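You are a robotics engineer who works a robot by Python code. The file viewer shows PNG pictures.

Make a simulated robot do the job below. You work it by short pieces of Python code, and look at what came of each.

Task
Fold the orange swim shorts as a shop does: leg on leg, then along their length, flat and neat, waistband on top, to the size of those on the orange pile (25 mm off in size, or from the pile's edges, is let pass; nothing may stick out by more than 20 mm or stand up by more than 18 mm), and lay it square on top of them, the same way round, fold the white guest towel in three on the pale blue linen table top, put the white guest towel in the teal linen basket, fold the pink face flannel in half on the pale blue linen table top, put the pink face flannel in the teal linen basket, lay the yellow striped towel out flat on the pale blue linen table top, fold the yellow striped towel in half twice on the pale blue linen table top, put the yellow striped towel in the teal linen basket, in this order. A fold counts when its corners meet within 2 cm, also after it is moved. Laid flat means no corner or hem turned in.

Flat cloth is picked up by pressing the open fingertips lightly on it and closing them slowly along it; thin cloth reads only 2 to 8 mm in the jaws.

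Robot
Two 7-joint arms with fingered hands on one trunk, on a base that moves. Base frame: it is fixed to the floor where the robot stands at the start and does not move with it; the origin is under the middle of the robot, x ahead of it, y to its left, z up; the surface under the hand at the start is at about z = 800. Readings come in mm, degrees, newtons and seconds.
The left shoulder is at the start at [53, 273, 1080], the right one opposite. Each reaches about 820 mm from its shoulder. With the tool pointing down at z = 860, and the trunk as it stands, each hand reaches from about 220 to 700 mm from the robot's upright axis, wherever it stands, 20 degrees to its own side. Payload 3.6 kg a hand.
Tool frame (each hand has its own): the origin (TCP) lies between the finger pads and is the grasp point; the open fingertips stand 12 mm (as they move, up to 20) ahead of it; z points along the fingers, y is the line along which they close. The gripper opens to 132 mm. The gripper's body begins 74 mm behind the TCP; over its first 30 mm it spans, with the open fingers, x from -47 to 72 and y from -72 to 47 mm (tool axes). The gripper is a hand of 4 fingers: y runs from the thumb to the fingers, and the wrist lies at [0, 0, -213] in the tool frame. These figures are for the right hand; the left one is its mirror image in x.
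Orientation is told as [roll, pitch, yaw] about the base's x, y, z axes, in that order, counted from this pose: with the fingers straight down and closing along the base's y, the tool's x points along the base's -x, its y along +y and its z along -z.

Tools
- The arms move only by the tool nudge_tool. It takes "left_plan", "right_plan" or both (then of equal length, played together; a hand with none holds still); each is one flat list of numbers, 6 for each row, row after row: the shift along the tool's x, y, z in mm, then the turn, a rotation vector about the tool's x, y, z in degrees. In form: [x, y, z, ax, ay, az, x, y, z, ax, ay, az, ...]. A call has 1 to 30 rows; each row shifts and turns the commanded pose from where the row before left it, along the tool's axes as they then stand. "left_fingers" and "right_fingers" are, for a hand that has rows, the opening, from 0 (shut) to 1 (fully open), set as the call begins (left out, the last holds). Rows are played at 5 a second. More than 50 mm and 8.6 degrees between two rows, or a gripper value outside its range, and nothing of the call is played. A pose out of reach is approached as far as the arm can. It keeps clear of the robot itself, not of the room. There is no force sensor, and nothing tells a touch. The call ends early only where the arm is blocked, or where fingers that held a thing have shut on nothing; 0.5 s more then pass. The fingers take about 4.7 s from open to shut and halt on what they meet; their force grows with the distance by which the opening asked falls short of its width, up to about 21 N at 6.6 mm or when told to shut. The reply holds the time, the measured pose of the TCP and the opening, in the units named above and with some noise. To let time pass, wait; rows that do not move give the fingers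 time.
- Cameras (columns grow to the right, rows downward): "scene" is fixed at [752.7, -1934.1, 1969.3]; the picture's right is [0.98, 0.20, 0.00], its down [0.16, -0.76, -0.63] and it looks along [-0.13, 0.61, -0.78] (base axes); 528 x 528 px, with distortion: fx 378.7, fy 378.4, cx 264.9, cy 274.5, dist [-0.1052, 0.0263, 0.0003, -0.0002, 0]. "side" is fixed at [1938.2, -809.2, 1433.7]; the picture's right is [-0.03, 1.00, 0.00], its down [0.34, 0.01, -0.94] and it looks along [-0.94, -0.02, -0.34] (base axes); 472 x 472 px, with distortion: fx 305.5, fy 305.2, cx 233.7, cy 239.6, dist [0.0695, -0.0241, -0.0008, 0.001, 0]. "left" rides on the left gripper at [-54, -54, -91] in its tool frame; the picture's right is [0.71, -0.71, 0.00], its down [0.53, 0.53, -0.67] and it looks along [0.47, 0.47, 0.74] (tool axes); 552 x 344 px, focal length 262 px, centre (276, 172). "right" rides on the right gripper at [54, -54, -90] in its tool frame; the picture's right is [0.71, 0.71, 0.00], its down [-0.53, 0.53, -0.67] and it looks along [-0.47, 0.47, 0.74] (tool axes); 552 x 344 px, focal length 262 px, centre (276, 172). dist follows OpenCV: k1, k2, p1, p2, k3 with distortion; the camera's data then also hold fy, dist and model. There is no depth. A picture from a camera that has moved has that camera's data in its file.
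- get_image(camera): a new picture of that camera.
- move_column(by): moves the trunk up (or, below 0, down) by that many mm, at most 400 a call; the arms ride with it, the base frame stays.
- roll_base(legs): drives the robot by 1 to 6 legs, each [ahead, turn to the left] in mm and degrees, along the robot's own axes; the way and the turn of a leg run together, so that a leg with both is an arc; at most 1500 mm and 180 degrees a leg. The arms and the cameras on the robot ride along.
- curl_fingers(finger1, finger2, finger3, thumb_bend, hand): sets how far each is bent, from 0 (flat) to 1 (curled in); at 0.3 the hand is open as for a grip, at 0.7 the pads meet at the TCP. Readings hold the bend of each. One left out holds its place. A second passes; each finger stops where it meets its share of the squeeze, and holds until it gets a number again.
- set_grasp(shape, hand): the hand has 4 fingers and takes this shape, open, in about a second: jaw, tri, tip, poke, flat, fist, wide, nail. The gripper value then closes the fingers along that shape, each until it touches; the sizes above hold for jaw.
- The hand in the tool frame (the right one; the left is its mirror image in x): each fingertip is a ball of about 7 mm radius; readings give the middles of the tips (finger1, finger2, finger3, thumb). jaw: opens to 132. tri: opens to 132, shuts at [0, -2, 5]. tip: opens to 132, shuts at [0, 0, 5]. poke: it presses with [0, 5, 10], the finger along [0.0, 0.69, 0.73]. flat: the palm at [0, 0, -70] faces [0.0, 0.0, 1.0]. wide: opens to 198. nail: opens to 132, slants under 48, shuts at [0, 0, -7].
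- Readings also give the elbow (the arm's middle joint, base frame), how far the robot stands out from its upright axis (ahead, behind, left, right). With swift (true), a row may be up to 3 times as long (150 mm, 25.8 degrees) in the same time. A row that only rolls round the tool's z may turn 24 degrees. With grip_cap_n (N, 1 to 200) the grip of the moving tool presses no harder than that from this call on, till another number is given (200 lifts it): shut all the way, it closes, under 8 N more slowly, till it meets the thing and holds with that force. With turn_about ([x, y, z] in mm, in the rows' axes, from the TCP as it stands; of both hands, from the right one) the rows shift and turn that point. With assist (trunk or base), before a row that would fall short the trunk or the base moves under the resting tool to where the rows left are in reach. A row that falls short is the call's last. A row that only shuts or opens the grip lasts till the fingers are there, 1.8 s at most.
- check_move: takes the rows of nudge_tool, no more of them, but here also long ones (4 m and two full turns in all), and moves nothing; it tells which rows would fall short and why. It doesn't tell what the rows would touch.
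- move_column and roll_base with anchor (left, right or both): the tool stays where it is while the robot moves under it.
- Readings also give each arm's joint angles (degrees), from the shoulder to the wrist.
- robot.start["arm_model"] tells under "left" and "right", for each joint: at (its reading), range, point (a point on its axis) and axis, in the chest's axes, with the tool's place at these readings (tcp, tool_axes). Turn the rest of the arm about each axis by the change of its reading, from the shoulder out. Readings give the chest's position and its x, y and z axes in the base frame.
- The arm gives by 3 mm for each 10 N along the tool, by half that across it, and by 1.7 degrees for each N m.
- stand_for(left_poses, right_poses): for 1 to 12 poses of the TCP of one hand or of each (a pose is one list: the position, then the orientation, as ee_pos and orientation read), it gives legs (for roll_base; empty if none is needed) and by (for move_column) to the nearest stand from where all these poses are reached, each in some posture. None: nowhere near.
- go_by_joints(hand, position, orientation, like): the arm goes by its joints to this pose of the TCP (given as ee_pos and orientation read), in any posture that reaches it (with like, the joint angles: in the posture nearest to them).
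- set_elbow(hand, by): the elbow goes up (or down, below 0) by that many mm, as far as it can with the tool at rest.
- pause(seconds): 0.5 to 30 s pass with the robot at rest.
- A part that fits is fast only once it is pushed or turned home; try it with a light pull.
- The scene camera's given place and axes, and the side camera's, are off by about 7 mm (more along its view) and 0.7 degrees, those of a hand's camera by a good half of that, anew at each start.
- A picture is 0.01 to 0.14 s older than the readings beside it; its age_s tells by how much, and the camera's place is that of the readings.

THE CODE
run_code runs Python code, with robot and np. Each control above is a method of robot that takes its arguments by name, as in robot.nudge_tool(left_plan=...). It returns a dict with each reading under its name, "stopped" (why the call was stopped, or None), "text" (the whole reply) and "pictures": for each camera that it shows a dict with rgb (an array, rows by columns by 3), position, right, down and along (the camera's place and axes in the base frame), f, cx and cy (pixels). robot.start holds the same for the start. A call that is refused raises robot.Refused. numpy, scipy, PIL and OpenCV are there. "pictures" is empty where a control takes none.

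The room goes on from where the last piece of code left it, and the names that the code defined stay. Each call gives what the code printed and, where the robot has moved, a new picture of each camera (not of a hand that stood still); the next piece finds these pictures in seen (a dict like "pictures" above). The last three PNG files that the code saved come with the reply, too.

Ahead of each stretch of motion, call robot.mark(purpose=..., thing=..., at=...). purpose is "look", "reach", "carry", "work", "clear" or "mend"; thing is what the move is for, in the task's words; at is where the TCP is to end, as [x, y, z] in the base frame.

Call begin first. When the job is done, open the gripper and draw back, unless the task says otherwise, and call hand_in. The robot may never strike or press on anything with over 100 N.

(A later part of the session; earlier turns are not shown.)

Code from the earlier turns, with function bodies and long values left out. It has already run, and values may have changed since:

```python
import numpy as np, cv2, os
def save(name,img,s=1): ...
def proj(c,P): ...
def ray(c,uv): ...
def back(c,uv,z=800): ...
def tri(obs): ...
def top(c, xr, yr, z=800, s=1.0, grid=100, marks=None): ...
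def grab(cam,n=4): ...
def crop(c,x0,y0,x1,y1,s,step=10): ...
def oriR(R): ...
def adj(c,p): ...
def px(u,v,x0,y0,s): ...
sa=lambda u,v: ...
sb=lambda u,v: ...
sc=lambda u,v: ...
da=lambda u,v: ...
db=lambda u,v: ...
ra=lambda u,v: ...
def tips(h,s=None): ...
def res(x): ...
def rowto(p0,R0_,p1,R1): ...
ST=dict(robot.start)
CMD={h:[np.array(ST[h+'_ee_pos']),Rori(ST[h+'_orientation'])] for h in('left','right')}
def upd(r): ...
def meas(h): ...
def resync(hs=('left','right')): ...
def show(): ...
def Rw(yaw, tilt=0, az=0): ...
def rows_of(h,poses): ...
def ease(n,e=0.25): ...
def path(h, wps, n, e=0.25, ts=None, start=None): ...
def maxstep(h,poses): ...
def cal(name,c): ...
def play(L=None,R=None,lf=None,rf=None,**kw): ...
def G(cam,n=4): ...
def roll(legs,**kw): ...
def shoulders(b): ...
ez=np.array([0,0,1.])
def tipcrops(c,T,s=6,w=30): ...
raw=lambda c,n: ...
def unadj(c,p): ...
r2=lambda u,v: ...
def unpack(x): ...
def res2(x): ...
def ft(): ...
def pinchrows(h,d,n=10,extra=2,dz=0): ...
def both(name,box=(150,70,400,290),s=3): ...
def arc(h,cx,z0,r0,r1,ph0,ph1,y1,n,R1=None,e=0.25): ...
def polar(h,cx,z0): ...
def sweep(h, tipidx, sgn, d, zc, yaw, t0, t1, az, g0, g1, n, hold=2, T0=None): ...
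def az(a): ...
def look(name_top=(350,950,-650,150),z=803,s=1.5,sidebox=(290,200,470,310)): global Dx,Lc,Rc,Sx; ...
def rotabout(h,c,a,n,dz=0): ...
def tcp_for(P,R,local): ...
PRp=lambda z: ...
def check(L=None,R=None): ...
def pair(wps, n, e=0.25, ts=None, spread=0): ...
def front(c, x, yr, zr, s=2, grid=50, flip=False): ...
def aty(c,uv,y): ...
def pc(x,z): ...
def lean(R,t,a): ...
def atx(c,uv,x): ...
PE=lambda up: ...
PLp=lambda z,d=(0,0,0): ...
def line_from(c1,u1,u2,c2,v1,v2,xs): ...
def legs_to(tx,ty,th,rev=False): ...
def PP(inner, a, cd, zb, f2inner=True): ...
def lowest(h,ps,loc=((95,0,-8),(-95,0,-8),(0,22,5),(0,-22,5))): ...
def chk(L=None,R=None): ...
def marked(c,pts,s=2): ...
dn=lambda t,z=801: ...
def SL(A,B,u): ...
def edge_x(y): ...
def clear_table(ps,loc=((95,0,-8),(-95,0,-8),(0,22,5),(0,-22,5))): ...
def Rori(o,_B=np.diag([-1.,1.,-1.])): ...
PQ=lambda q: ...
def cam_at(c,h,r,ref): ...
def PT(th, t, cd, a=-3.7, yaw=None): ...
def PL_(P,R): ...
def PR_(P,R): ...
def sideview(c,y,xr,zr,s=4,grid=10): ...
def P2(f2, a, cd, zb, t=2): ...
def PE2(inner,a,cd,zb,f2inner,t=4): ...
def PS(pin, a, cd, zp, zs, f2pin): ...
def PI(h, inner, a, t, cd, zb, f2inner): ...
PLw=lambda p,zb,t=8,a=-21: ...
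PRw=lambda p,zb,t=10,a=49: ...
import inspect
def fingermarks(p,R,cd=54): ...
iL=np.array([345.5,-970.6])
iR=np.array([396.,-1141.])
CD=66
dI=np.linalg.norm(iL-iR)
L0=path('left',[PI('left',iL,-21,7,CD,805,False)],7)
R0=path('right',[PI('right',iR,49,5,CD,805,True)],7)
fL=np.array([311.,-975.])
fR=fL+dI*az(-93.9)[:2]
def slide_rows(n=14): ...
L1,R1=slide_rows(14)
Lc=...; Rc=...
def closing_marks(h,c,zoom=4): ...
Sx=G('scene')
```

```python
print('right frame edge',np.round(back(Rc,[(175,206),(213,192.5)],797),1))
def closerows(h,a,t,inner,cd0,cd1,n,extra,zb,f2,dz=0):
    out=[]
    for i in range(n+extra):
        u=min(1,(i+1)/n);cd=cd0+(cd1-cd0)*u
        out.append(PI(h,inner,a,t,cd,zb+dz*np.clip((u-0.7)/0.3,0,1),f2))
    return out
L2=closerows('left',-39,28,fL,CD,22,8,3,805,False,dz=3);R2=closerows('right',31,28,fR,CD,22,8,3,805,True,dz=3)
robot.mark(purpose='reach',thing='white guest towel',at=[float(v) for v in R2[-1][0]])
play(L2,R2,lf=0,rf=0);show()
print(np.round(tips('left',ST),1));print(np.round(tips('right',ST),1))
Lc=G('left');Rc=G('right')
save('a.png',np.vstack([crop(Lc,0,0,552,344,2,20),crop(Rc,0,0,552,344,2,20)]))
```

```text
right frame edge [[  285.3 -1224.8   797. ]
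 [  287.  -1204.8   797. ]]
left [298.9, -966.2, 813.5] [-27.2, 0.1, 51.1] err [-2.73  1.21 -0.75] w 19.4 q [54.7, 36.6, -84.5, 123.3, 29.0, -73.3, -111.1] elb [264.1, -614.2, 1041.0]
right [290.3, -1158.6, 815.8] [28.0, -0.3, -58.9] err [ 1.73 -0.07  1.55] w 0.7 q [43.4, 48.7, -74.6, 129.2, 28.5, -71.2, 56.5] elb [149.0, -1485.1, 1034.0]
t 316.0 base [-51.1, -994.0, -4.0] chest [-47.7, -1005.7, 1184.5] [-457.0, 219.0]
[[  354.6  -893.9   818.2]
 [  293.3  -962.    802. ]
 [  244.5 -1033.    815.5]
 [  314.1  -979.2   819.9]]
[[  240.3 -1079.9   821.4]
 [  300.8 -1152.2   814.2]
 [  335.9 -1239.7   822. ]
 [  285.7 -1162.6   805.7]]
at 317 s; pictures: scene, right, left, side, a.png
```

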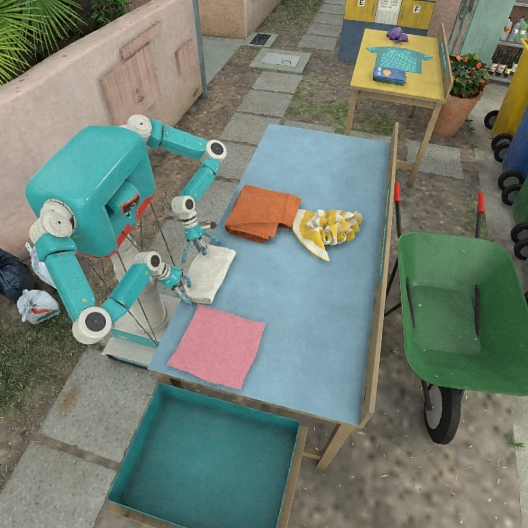

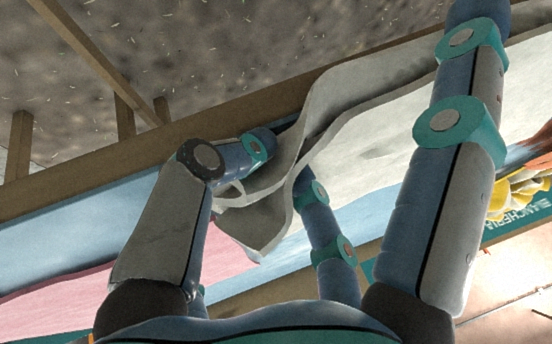

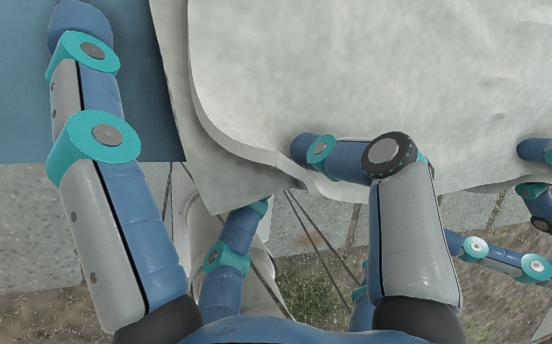

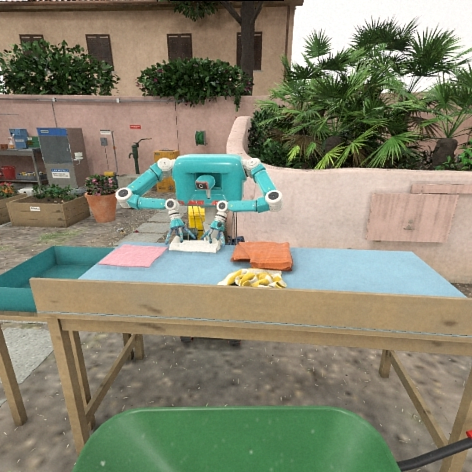

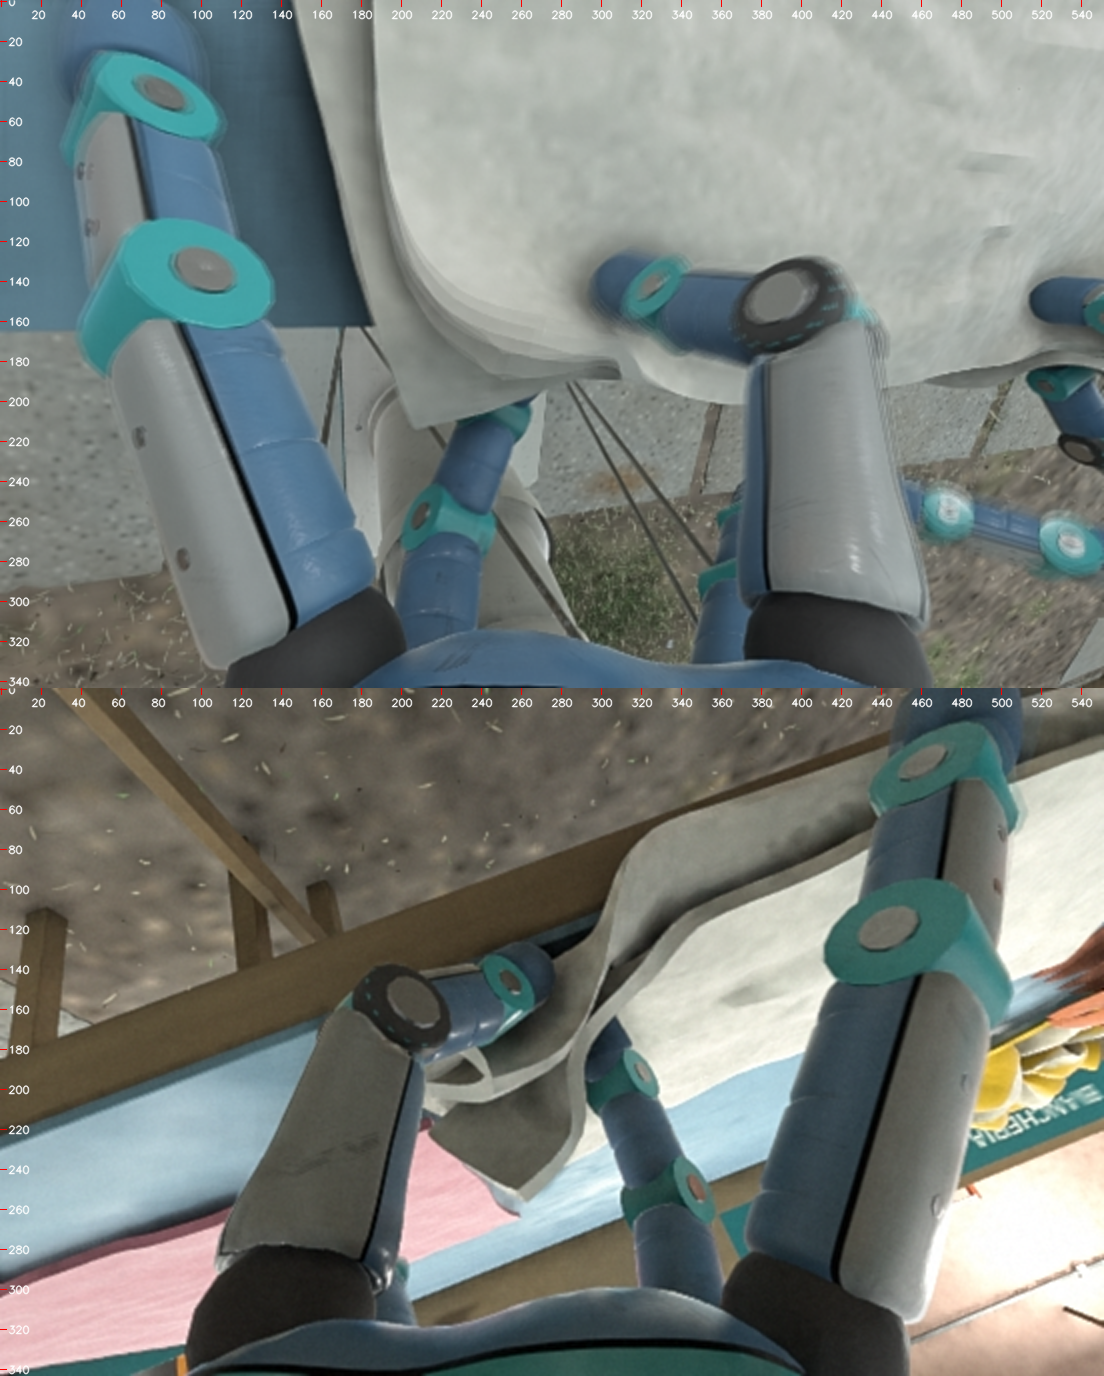

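```python
r=upd(robot.get_image(camera='left'));show()
print(np.round(tips('left',ST),1));print(np.round(tips('right',ST),1))
Lc=G('left');Rc=G('right')
save('a.png',np.vstack([crop(Lc,0,0,552,344,2,20),crop(Rc,0,0,552,344,2,20)]))
```

```text
left [298.9, -966.2, 813.5] [-27.2, 0.1, 51.1] err [-2.73  1.21 -0.75] w 19.4 q [54.7, 36.6, -84.5, 123.3, 29.0, -73.3, -111.1] elb [264.1, -614.2, 1041.0]
right [290.3, -1158.6, 815.8] [28.0, -0.3, -58.9] err [ 1.73 -0.07  1.55] w 0.7 q [43.4, 48.7, -74.6, 129.2, 28.5, -71.2, 56.5] elb [149.0, -1485.1, 1034.0]
t 316.0 base [-51.1, -994.0, -4.0] chest [-47.7, -1005.7, 1184.5] [-457.0, 219.0]
[[  354.6  -893.9   818.2]
 [  293.3  -962.    802. ]
 [  244.5 -1033.    815.5]
 [  314.1  -979.2   819.9]]
[[  240.3 -1079.9   821.4]
 [  300.8 -1152.2   814.2]
 [  335.9 -1239.7   822. ]
 [  285.7 -1162.6   805.7]]
at 317 s; pictures: a.png
```

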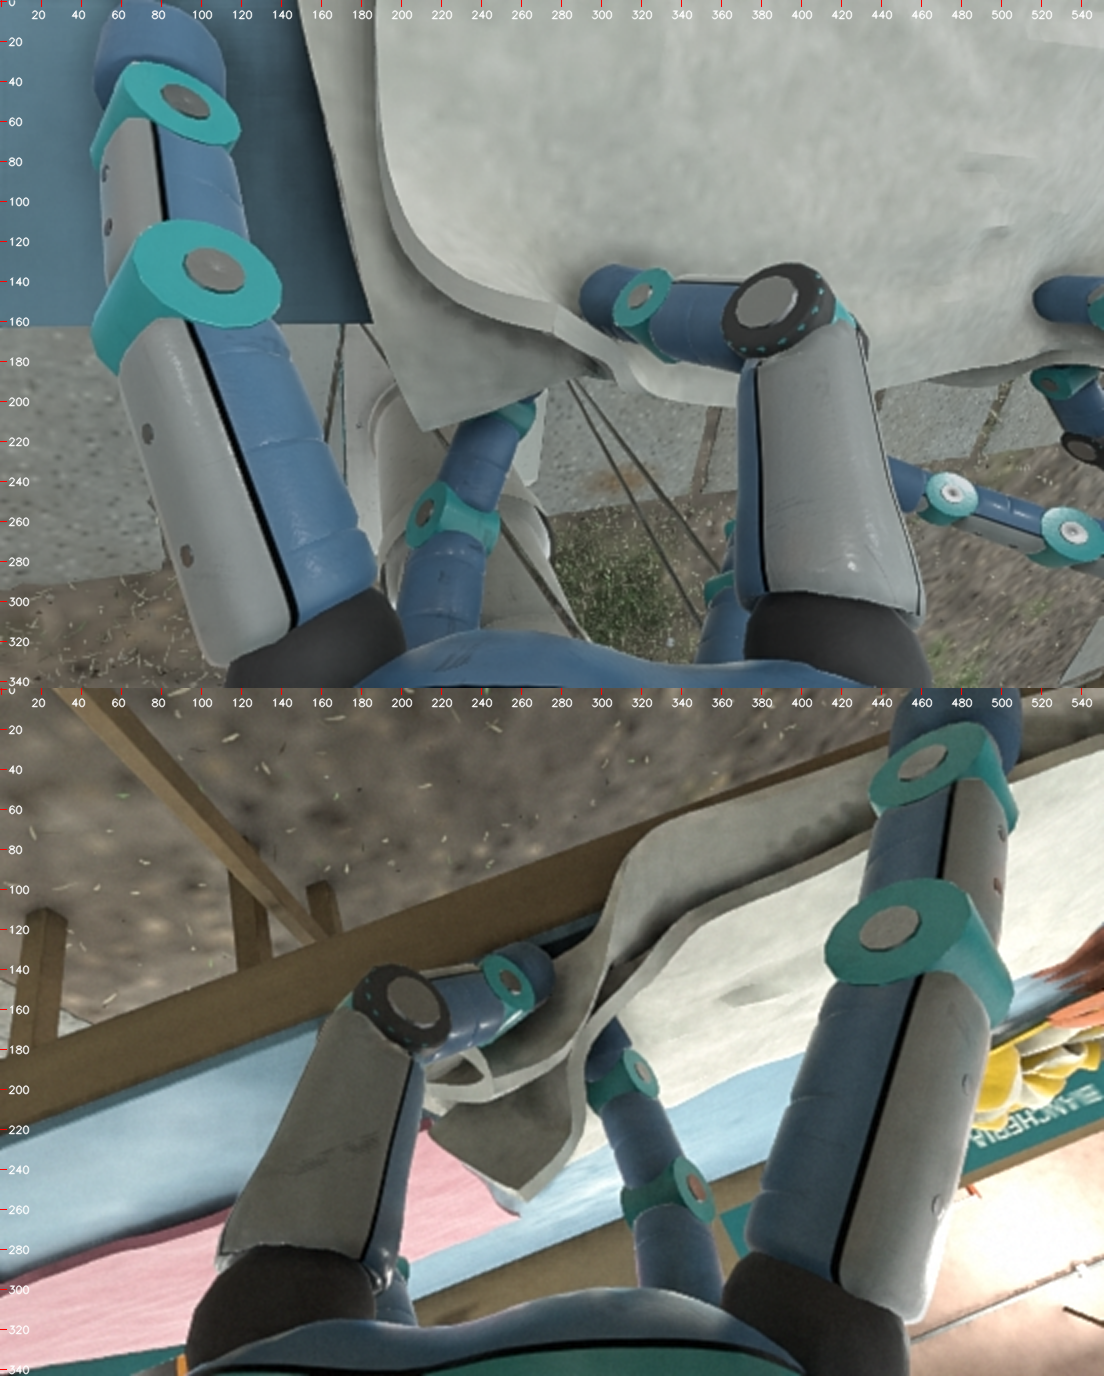

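```python
robot.mark(purpose='carry',thing='white guest towel',at=[float(v) for v in CMD['right'][0]+ez*14])
dl=np.array([-1.5,0,14.]);
L3=[(CMD['left'][0]+dl*u,CMD['left'][1]) for u in (0.2,0.4,0.6,0.8,1,1)]
R3=[(CMD['right'][0]+np.array([0,2,12.])*u,CMD['right'][1]) for u in (0.2,0.4,0.6,0.8,1,1)]
play(L3,R3);show()
print(np.round(tips('left',ST),1));print(np.round(tips('right',ST),1))
Lc=G('left');Rc=G('right')
save('a.png',np.vstack([crop(Lc,0,0,552,344,2,20),crop(Rc,0,0,552,344,2,20)]))
```

```text
left [302.1, -967.6, 828.5] [-27.9, -0.1, 51.1] err [ 1.97 -0.19  0.25] w 8.8 q [56.1, 37.1, -83.4, 125.1, 30.1, -74.8, -110.8] elb [269.2, -614.0, 1047.9]
right [291.3, -1156.8, 826.4] [27.9, -0.2, -58.9] err [ 2.73 -0.27  0.15] w 1.3 q [45.5, 49.0, -74.8, 130.6, 30.1, -72.5, 57.8] elb [156.0, -1485.0, 1041.1]
t 318.3 base [-51.1, -994.0, -4.0] chest [-46.7, -1006.1, 1183.8] [-457.0, 219.0]
[[  350.8  -910.2   825. ]
 [  304.7  -969.    820.5]
 [  255.8 -1026.9   825. ]
 [  313.9  -977.3   833.1]]
[[  254.4 -1091.6   823.1]
 [  301.4 -1150.2   826. ]
 [  332.5 -1221.    822.9]
 [  287.5 -1159.3   817. ]]
at 318 s; pictures: scene, right, left, side, a.png
```

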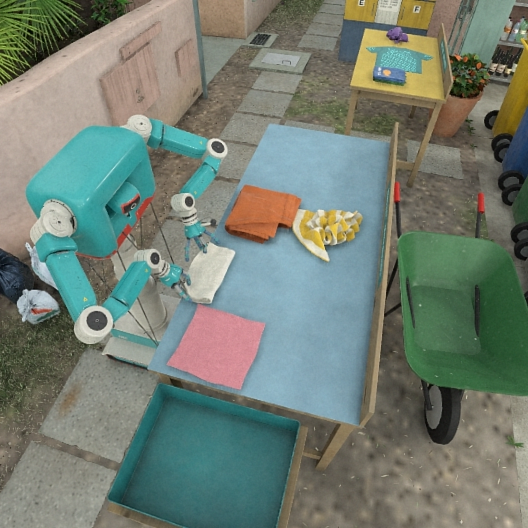

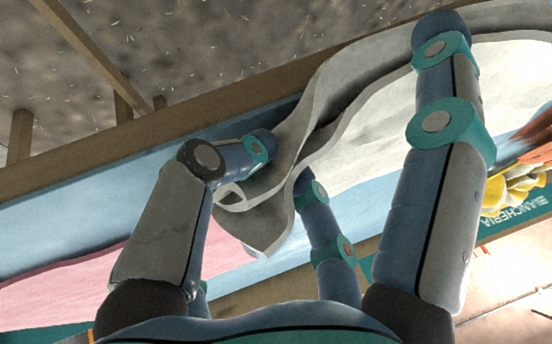

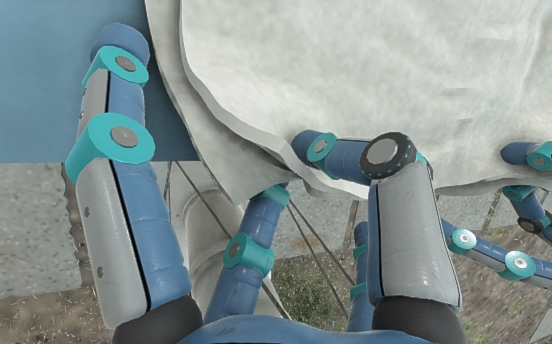

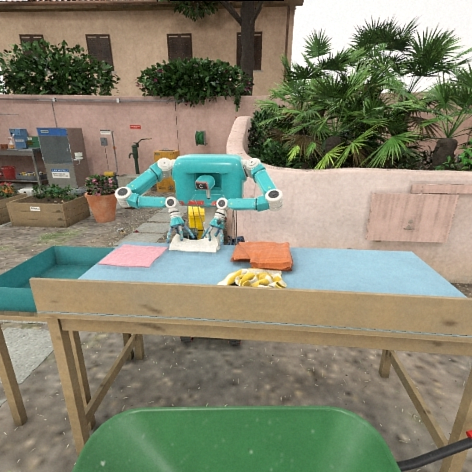

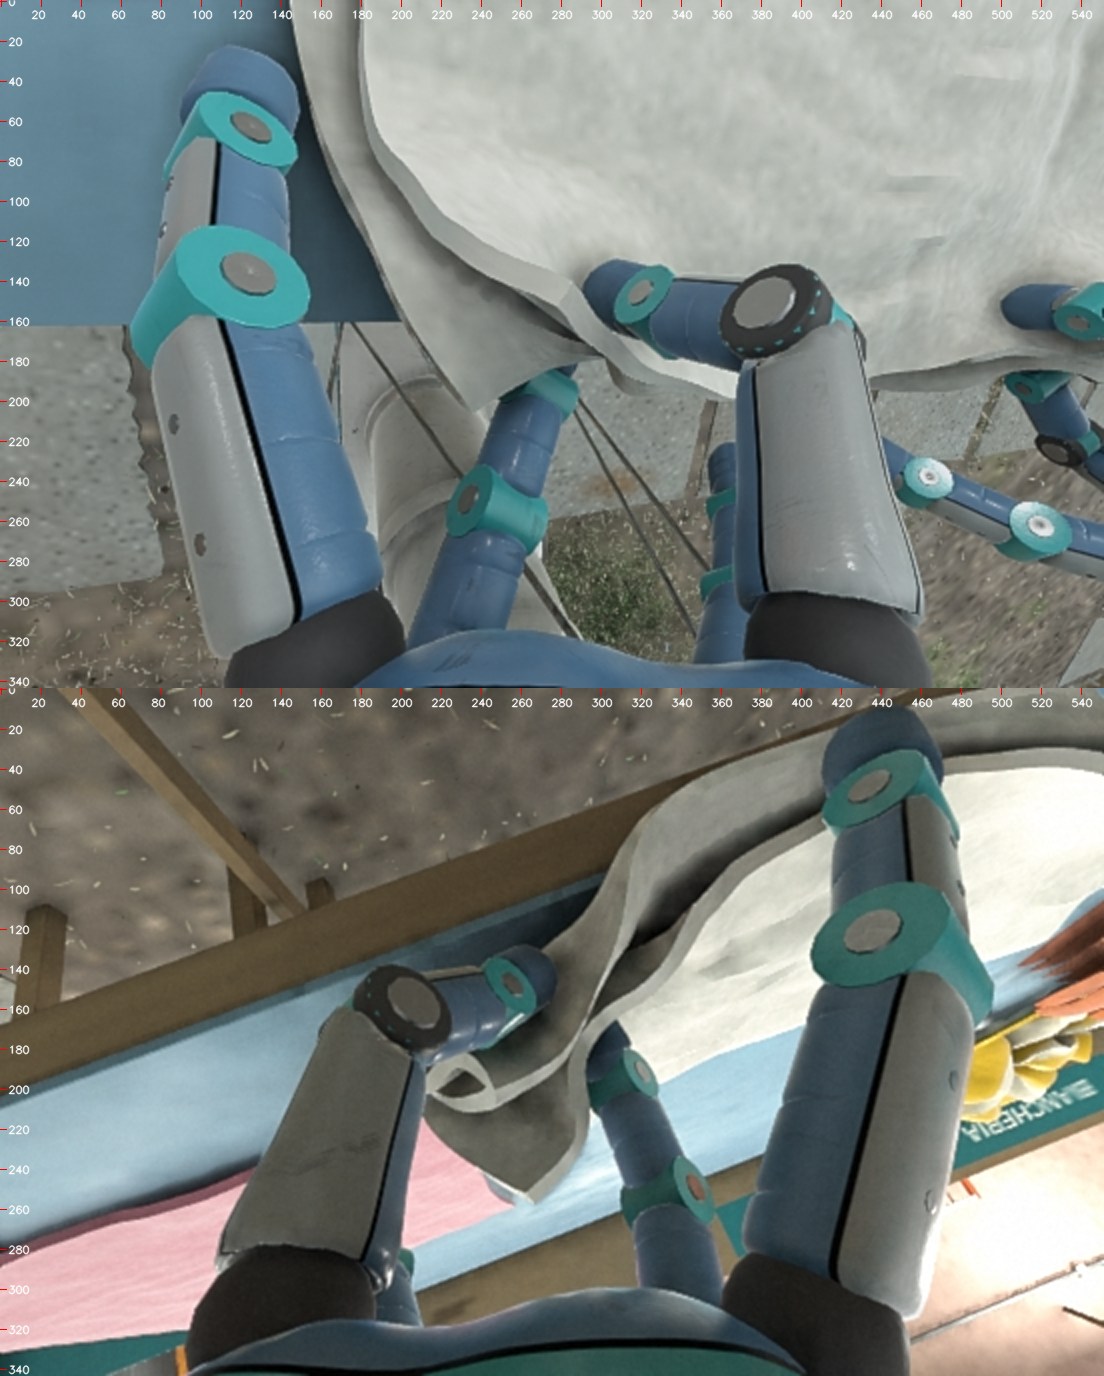

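```python
C=(CMD['left'][0]+CMD['right'][0])/2
L4,R4=pair([(C+np.array([18,-1,70.]),0,0,0),(C+np.array([70,-4,150.]),0,0,0)],12,spread=-2)
if check(L4,R4):
    robot.mark(purpose='carry',thing='white guest towel',at=[float(v) for v in R4[-1][0]])
    play(L4,R4);show()
    Lc=G('left');Rc=G('right');Dx=G('side');Sx=G('scene')
    save('a.png',np.vstack([crop(Lc,0,0,552,344,2,20),crop(Rc,0,0,552,344,2,20)]))
    save('b.png',np.hstack([crop(Dx,150,170,250,270,8),crop(Sx,150,190,250,290,8)]))
```

```text
left n 12 max step 16.7 0.0
right n 12 max step 16.7 0.0
every row is in reach
left [372.2, -972.6, 978.1] [-28.1, 0.0, 51.1] err [ 2.13 -0.19 -0.14] w 8.8 q [73.1, 43.4, -68.1, 123.7, 58.4, -78.1, -119.5] elb [301.8, -611.9, 1151.0]
right [361.0, -1160.3, 977.1] [28.0, 0.0, -59.2] err [ 2.36 -0.77  0.84] w 1.3 q [64.6, 53.5, -60.5, 128.6, 60.3, -78.5, 51.7] elb [204.1, -1483.1, 1139.0]
t 321.2 base [-51.1, -994.0, -4.0] chest [-46.6, -1006.1, 1184.1] [-457.0, 219.0]
at 322 s; pictures: scene, right, left, side, a.png, b.png
```

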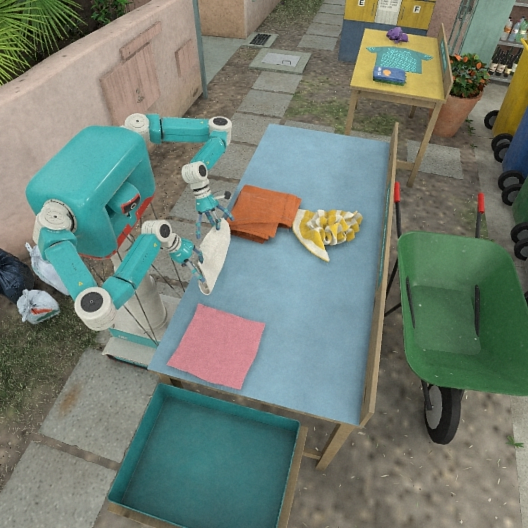

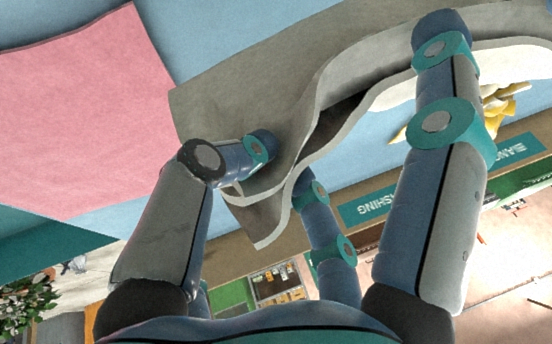

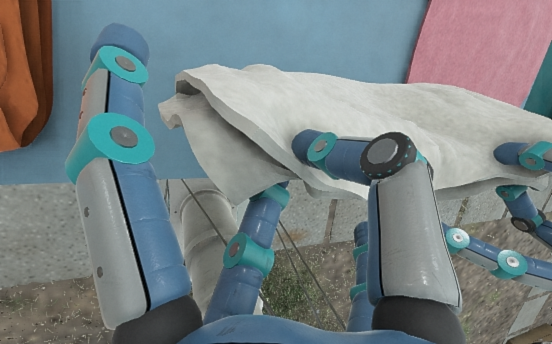

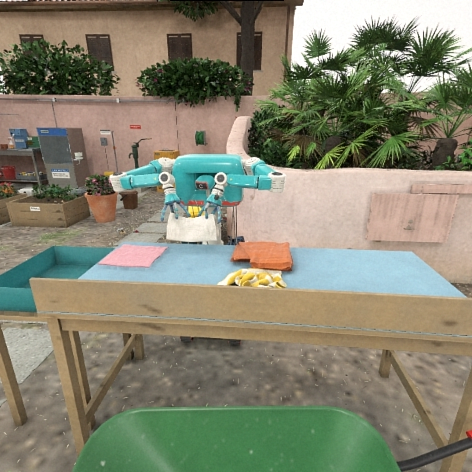

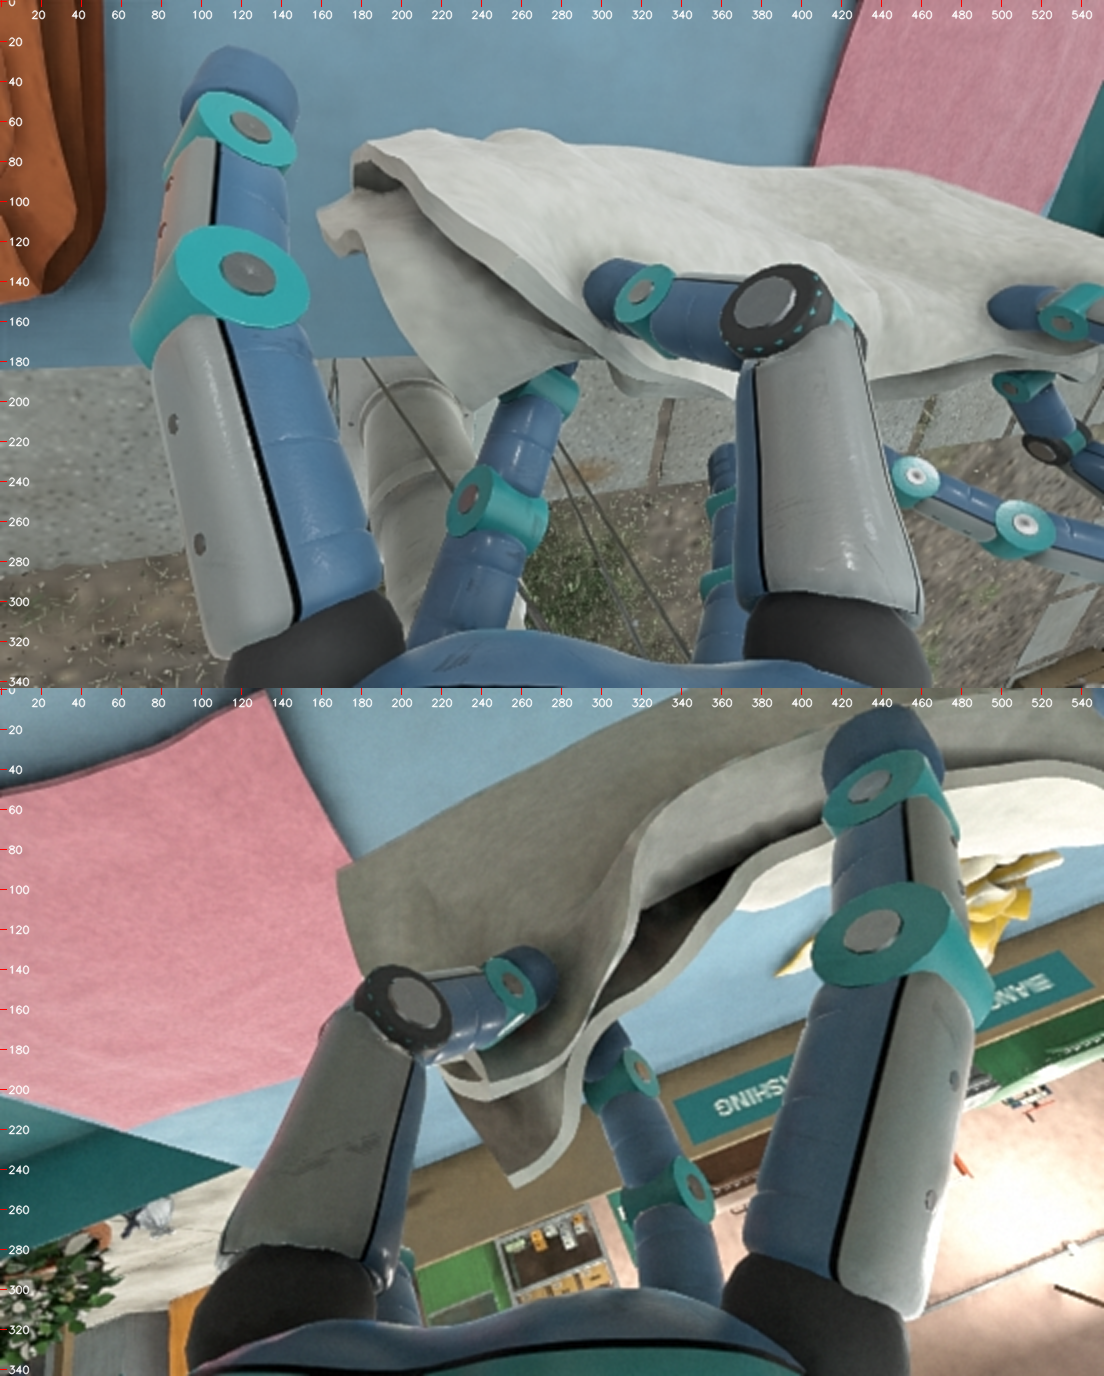

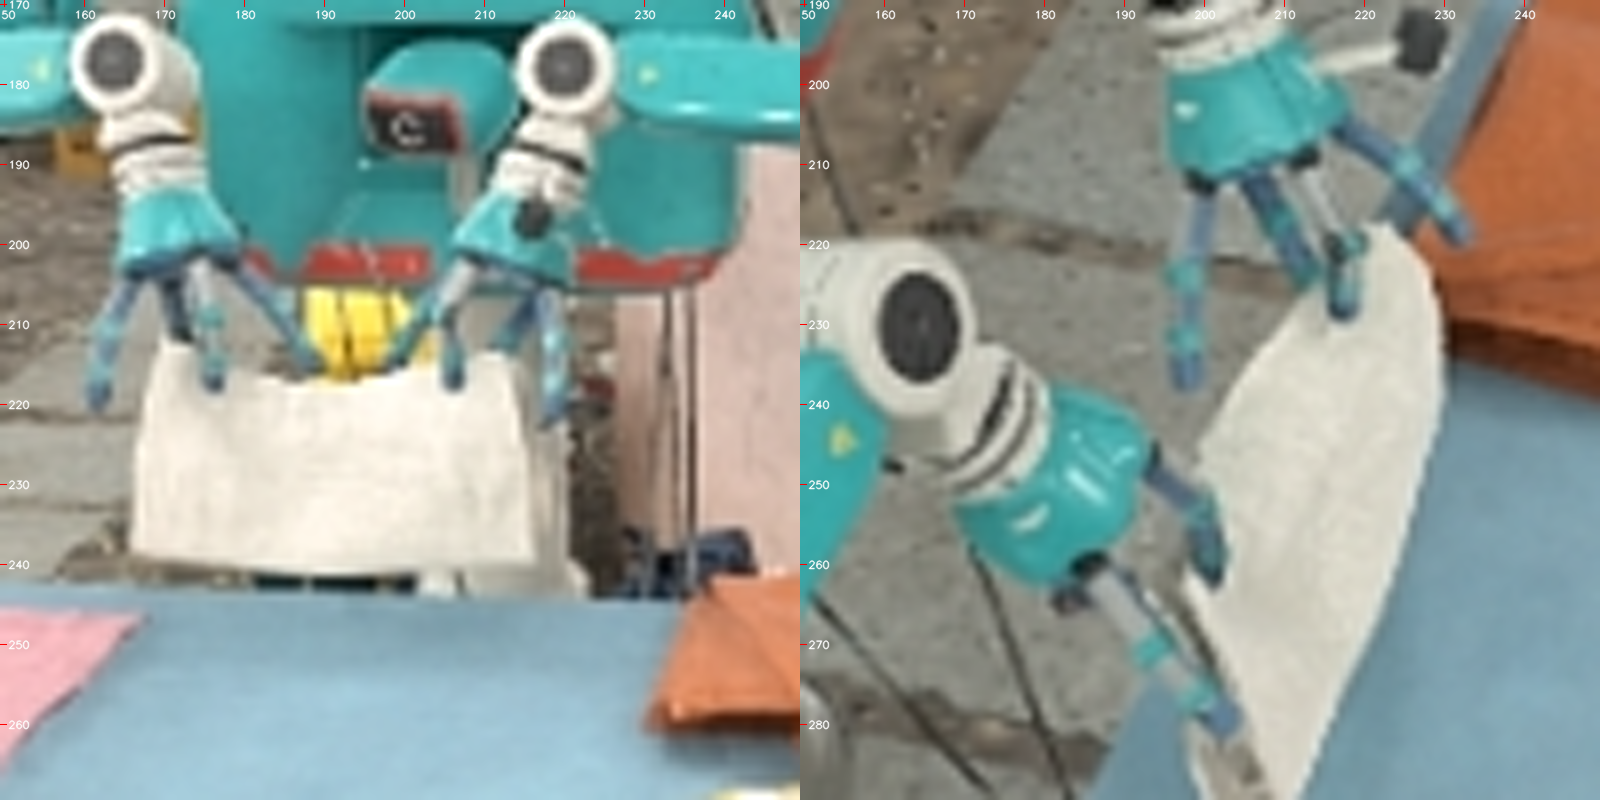

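```python
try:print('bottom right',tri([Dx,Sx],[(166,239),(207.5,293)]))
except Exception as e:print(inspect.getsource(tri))
lg=legs_to(-42,-1685,-3.9);print(lg)
robot.mark(purpose='carry',thing='white guest towel',at=[380,-1800,977])
r=roll(lg);show()
Lc=G('left');Rc=G('right');Dx=G('side');Sx=G('scene')
save('a.png',np.vstack([crop(Lc,0,0,552,344,2,20),crop(Rc,0,0,552,344,2,20)]))
```

```text
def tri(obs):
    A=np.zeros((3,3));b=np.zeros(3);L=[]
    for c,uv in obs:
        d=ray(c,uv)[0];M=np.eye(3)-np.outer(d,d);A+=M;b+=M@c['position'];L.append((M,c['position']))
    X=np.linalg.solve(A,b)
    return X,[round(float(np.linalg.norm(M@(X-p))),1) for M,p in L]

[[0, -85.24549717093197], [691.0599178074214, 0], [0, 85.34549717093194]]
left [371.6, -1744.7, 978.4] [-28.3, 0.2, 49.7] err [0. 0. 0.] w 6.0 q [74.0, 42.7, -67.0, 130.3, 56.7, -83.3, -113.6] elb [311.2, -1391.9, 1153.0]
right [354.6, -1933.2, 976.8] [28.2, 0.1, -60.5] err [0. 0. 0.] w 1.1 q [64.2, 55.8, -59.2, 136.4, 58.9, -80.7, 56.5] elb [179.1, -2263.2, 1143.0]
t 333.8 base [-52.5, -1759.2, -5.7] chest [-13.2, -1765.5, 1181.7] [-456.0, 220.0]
at 336 s; pictures: scene, right, left, side, a.png
```

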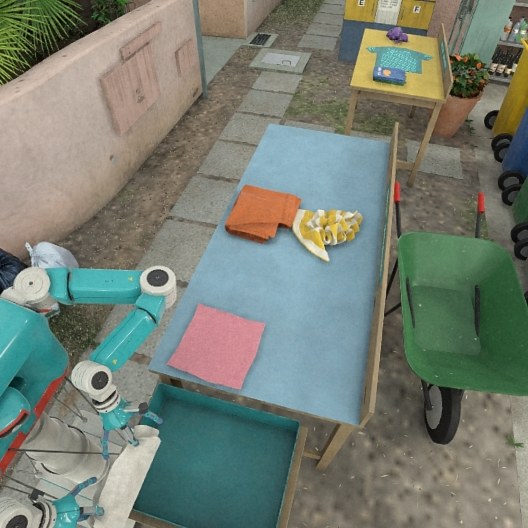

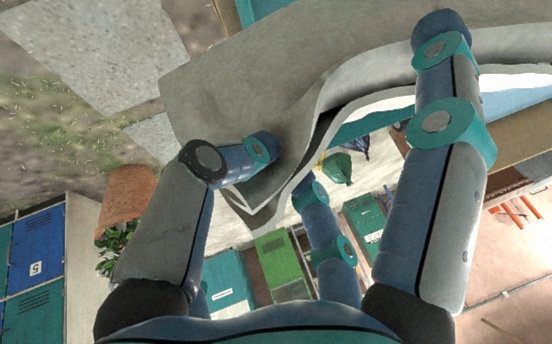

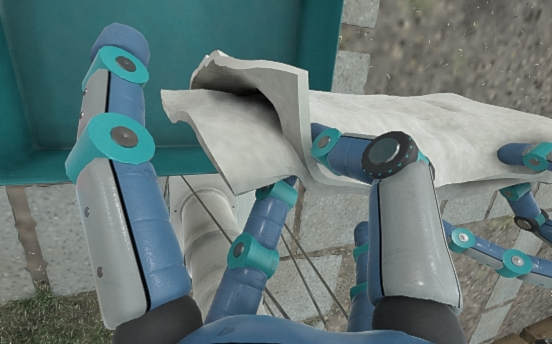

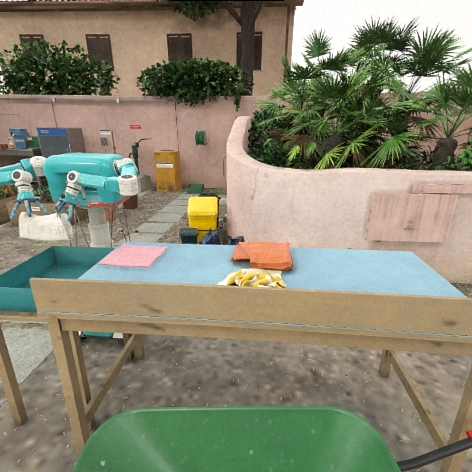

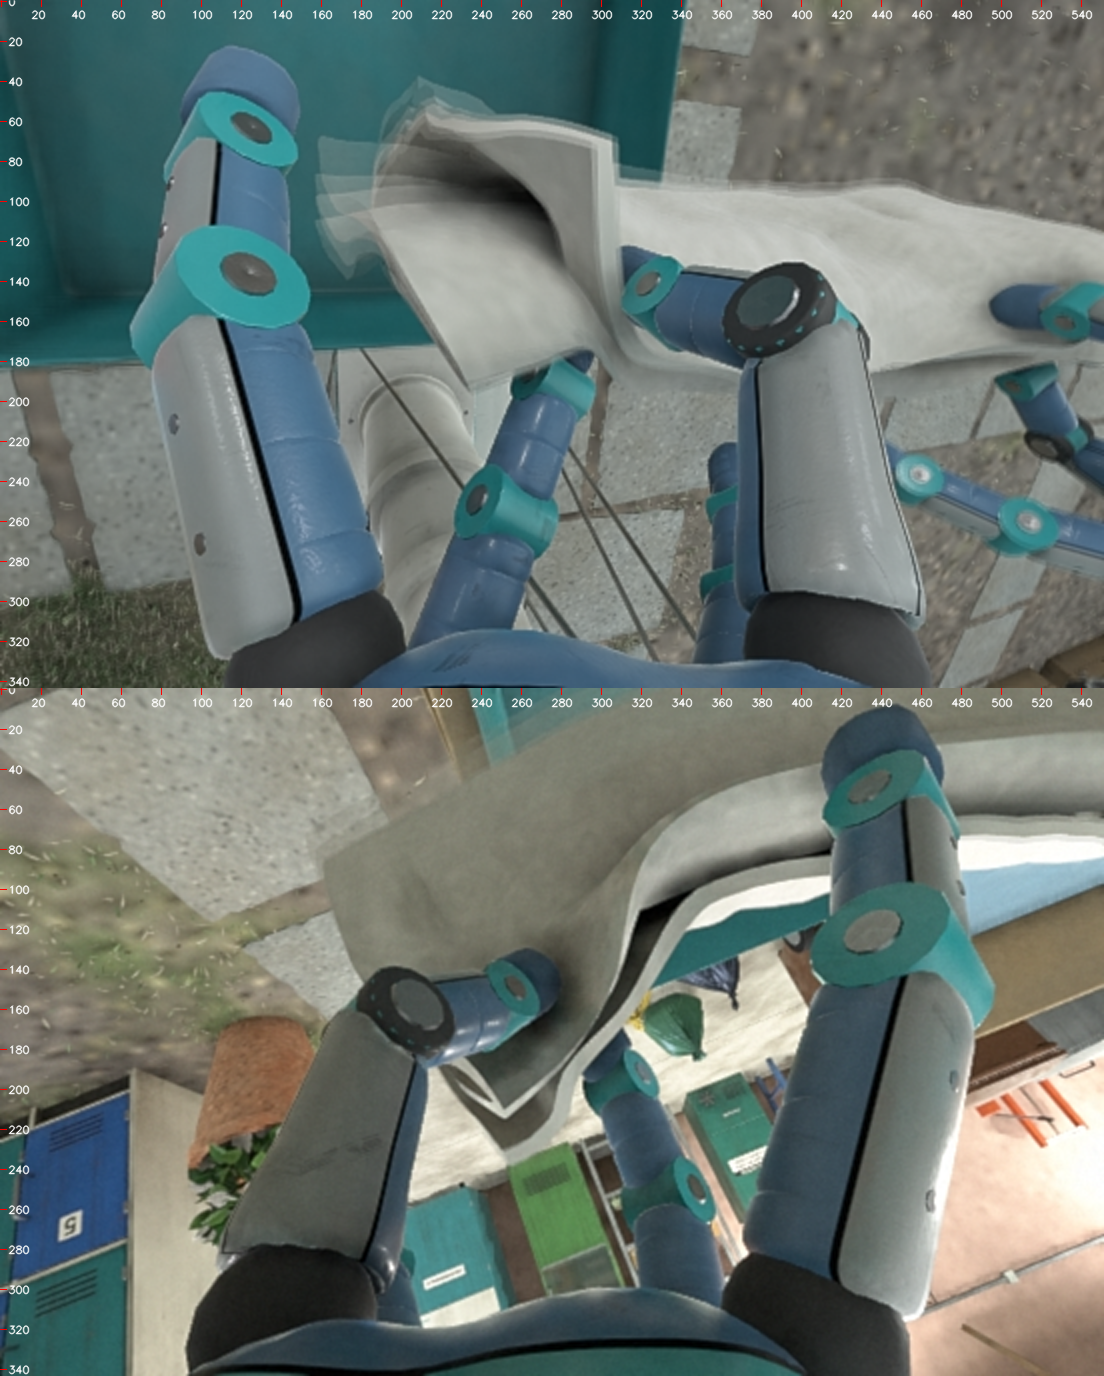

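```python
print(r['text'])
Lc=G('left');Rc=G('right');Dx=G('side');Sx=G('scene')
save('a.png',np.vstack([crop(Lc,0,0,552,344,2,20),crop(Rc,0,0,552,344,2,20)]))
save('b.png',np.hstack([crop(Dx,0,160,100,260,8),crop(Sx,70,400,198,528,6.25,20)]))
```

```text
t: 333.8
left_ee_pos: [371.6, -1744.7, 978.4]
left_orientation: [-28.3, 0.2, 49.7]
left_gripper_width: 6.0
left_shape: tip
left_bend: [0.28, 0.71, 0.28, 0.61]
left_fingertips: [[-75.2, 0.1, 4.1], [0.1, -3.0, 5.9], [75.2, 0.5, 3.6], [0.3, -18.5, 5.1]]
left_joint angles: [74.0, 42.7, -67.0, 130.3, 56.7, -83.3, -113.6]
left_elbow: [311.2, -1391.9, 1153.0]
right_ee_pos: [354.6, -1933.2, 976.8]
right_orientation: [28.2, 0.1, -60.5]
right_gripper_width: 1.1
right_shape: tip
right_bend: [0.28, 0.67, 0.27, 0.69]
right_fingertips: [[74.9, 0.4, 3.6], [0.4, 10.5, 6.0], [-76.2, 0.1, 4.3], [-0.1, -6.7, 4.6]]
right_joint angles: [64.2, 55.8, -59.2, 136.4, 58.9, -80.7, 56.5]
right_elbow: [179.1, -2263.2, 1143.0]
trunk travel left (down, up): [-456.0, 220.0]
robot x, y, heading: [-52.5, -1759.2, -5.7]
stands out: [480.0, 260.0, 460.0, 540.0]
chest position: [-13.2, -1765.5, 1181.7]
chest axes: [[0.9939, -0.0979, -0.0512], [0.098, 0.9952, -0.0002], [0.051, -0.0048, 0.9987]]
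at 337 s; pictures: a.png, b.png
```

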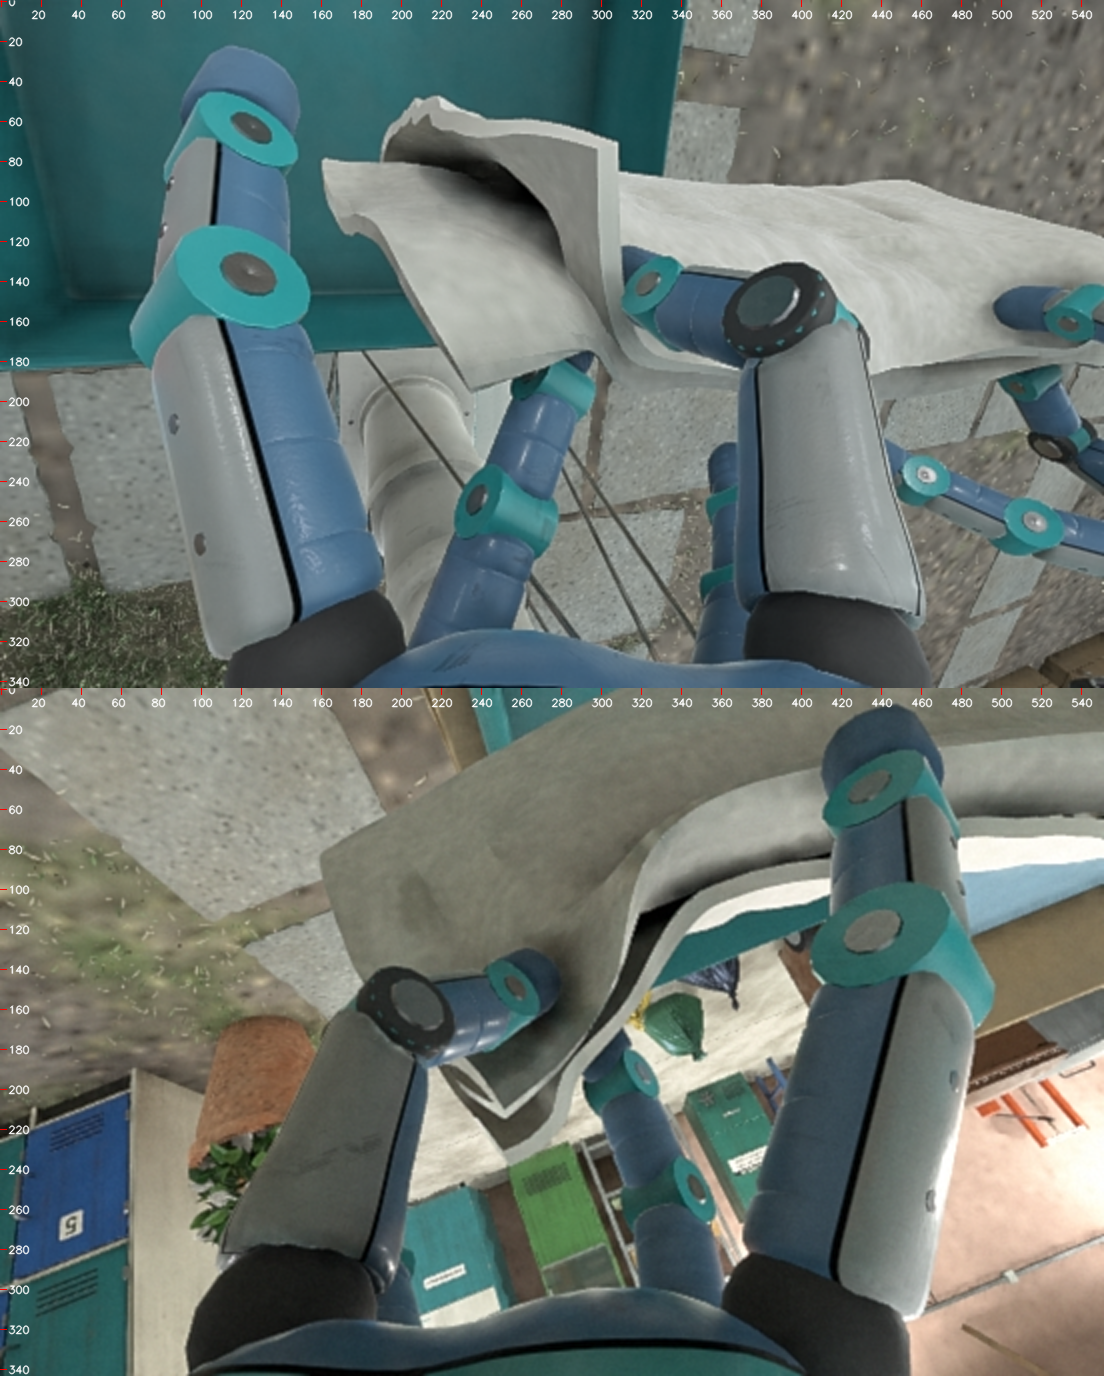

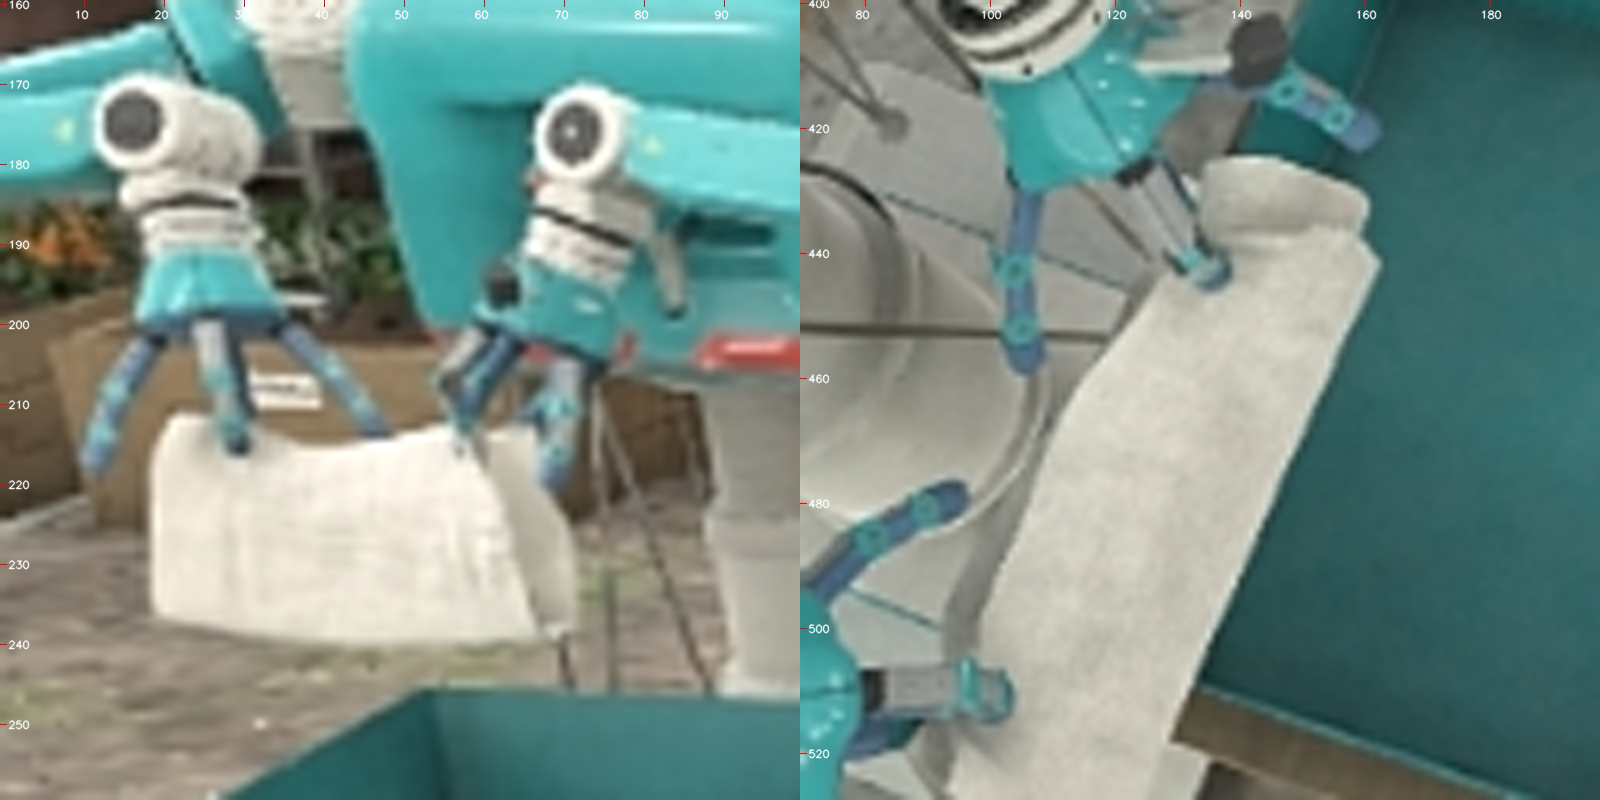

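```python
print('near rim',np.round(back(Lc,[(5,185),(90,181),(215,174)],780),0))
print('right rim',np.round(back(Lc,[(341,3),(332,85)],780),0))
print('floor near-left',np.round(back(Lc,[(35,147),(205,147)],657),0))
print('right cam rim',np.round(back(Rc,[(236,3),(246,36)],780),0))
save('a.png',np.hstack([top(Lc,(250,620),(-1950,-1480),z=780,s=1.7,grid=50),top(Sx,(250,620),(-1950,-1480),z=780,s=1.7,grid=50)]))
print('bottom',tri([(Dx,(19.5,236)),(Rc,(160,83))]), tri([(Dx,(66,239)),(Sx,(162,442))]))
for h in('left','right'):print(np.round(tips(h,ST),1))
```

```text
near rim [[  311. -1541.   780.]
 [  307. -1609.   780.]
 [  299. -1737.   780.]]
right rim [[  490. -1892.   780.]
 [  401. -1889.   780.]]
floor near-left [[  318. -1520.   657.]
 [  300. -1738.   657.]]
right cam rim [[  401. -1916.   780.]
 [  437. -1918.   780.]]
bottom (array([  383.99, -1995.83,   859.93]), [0.1, 0.1]) (array([  427.28, -1724.97,   863.26]), [2.0, 2.0])
[[  421.6 -1688.6   974.5]
 [  375.7 -1748.3   974.6]
 [  323.9 -1802.9   975.3]
 [  385.7 -1757.    982.7]]
[[  319.5 -1867.    973.9]
 [  364.9 -1926.9   976.5]
 [  394.  -1998.5   972.9]
 [  351.4 -1935.1   969.6]]
at 337 s; pictures: a.png
```

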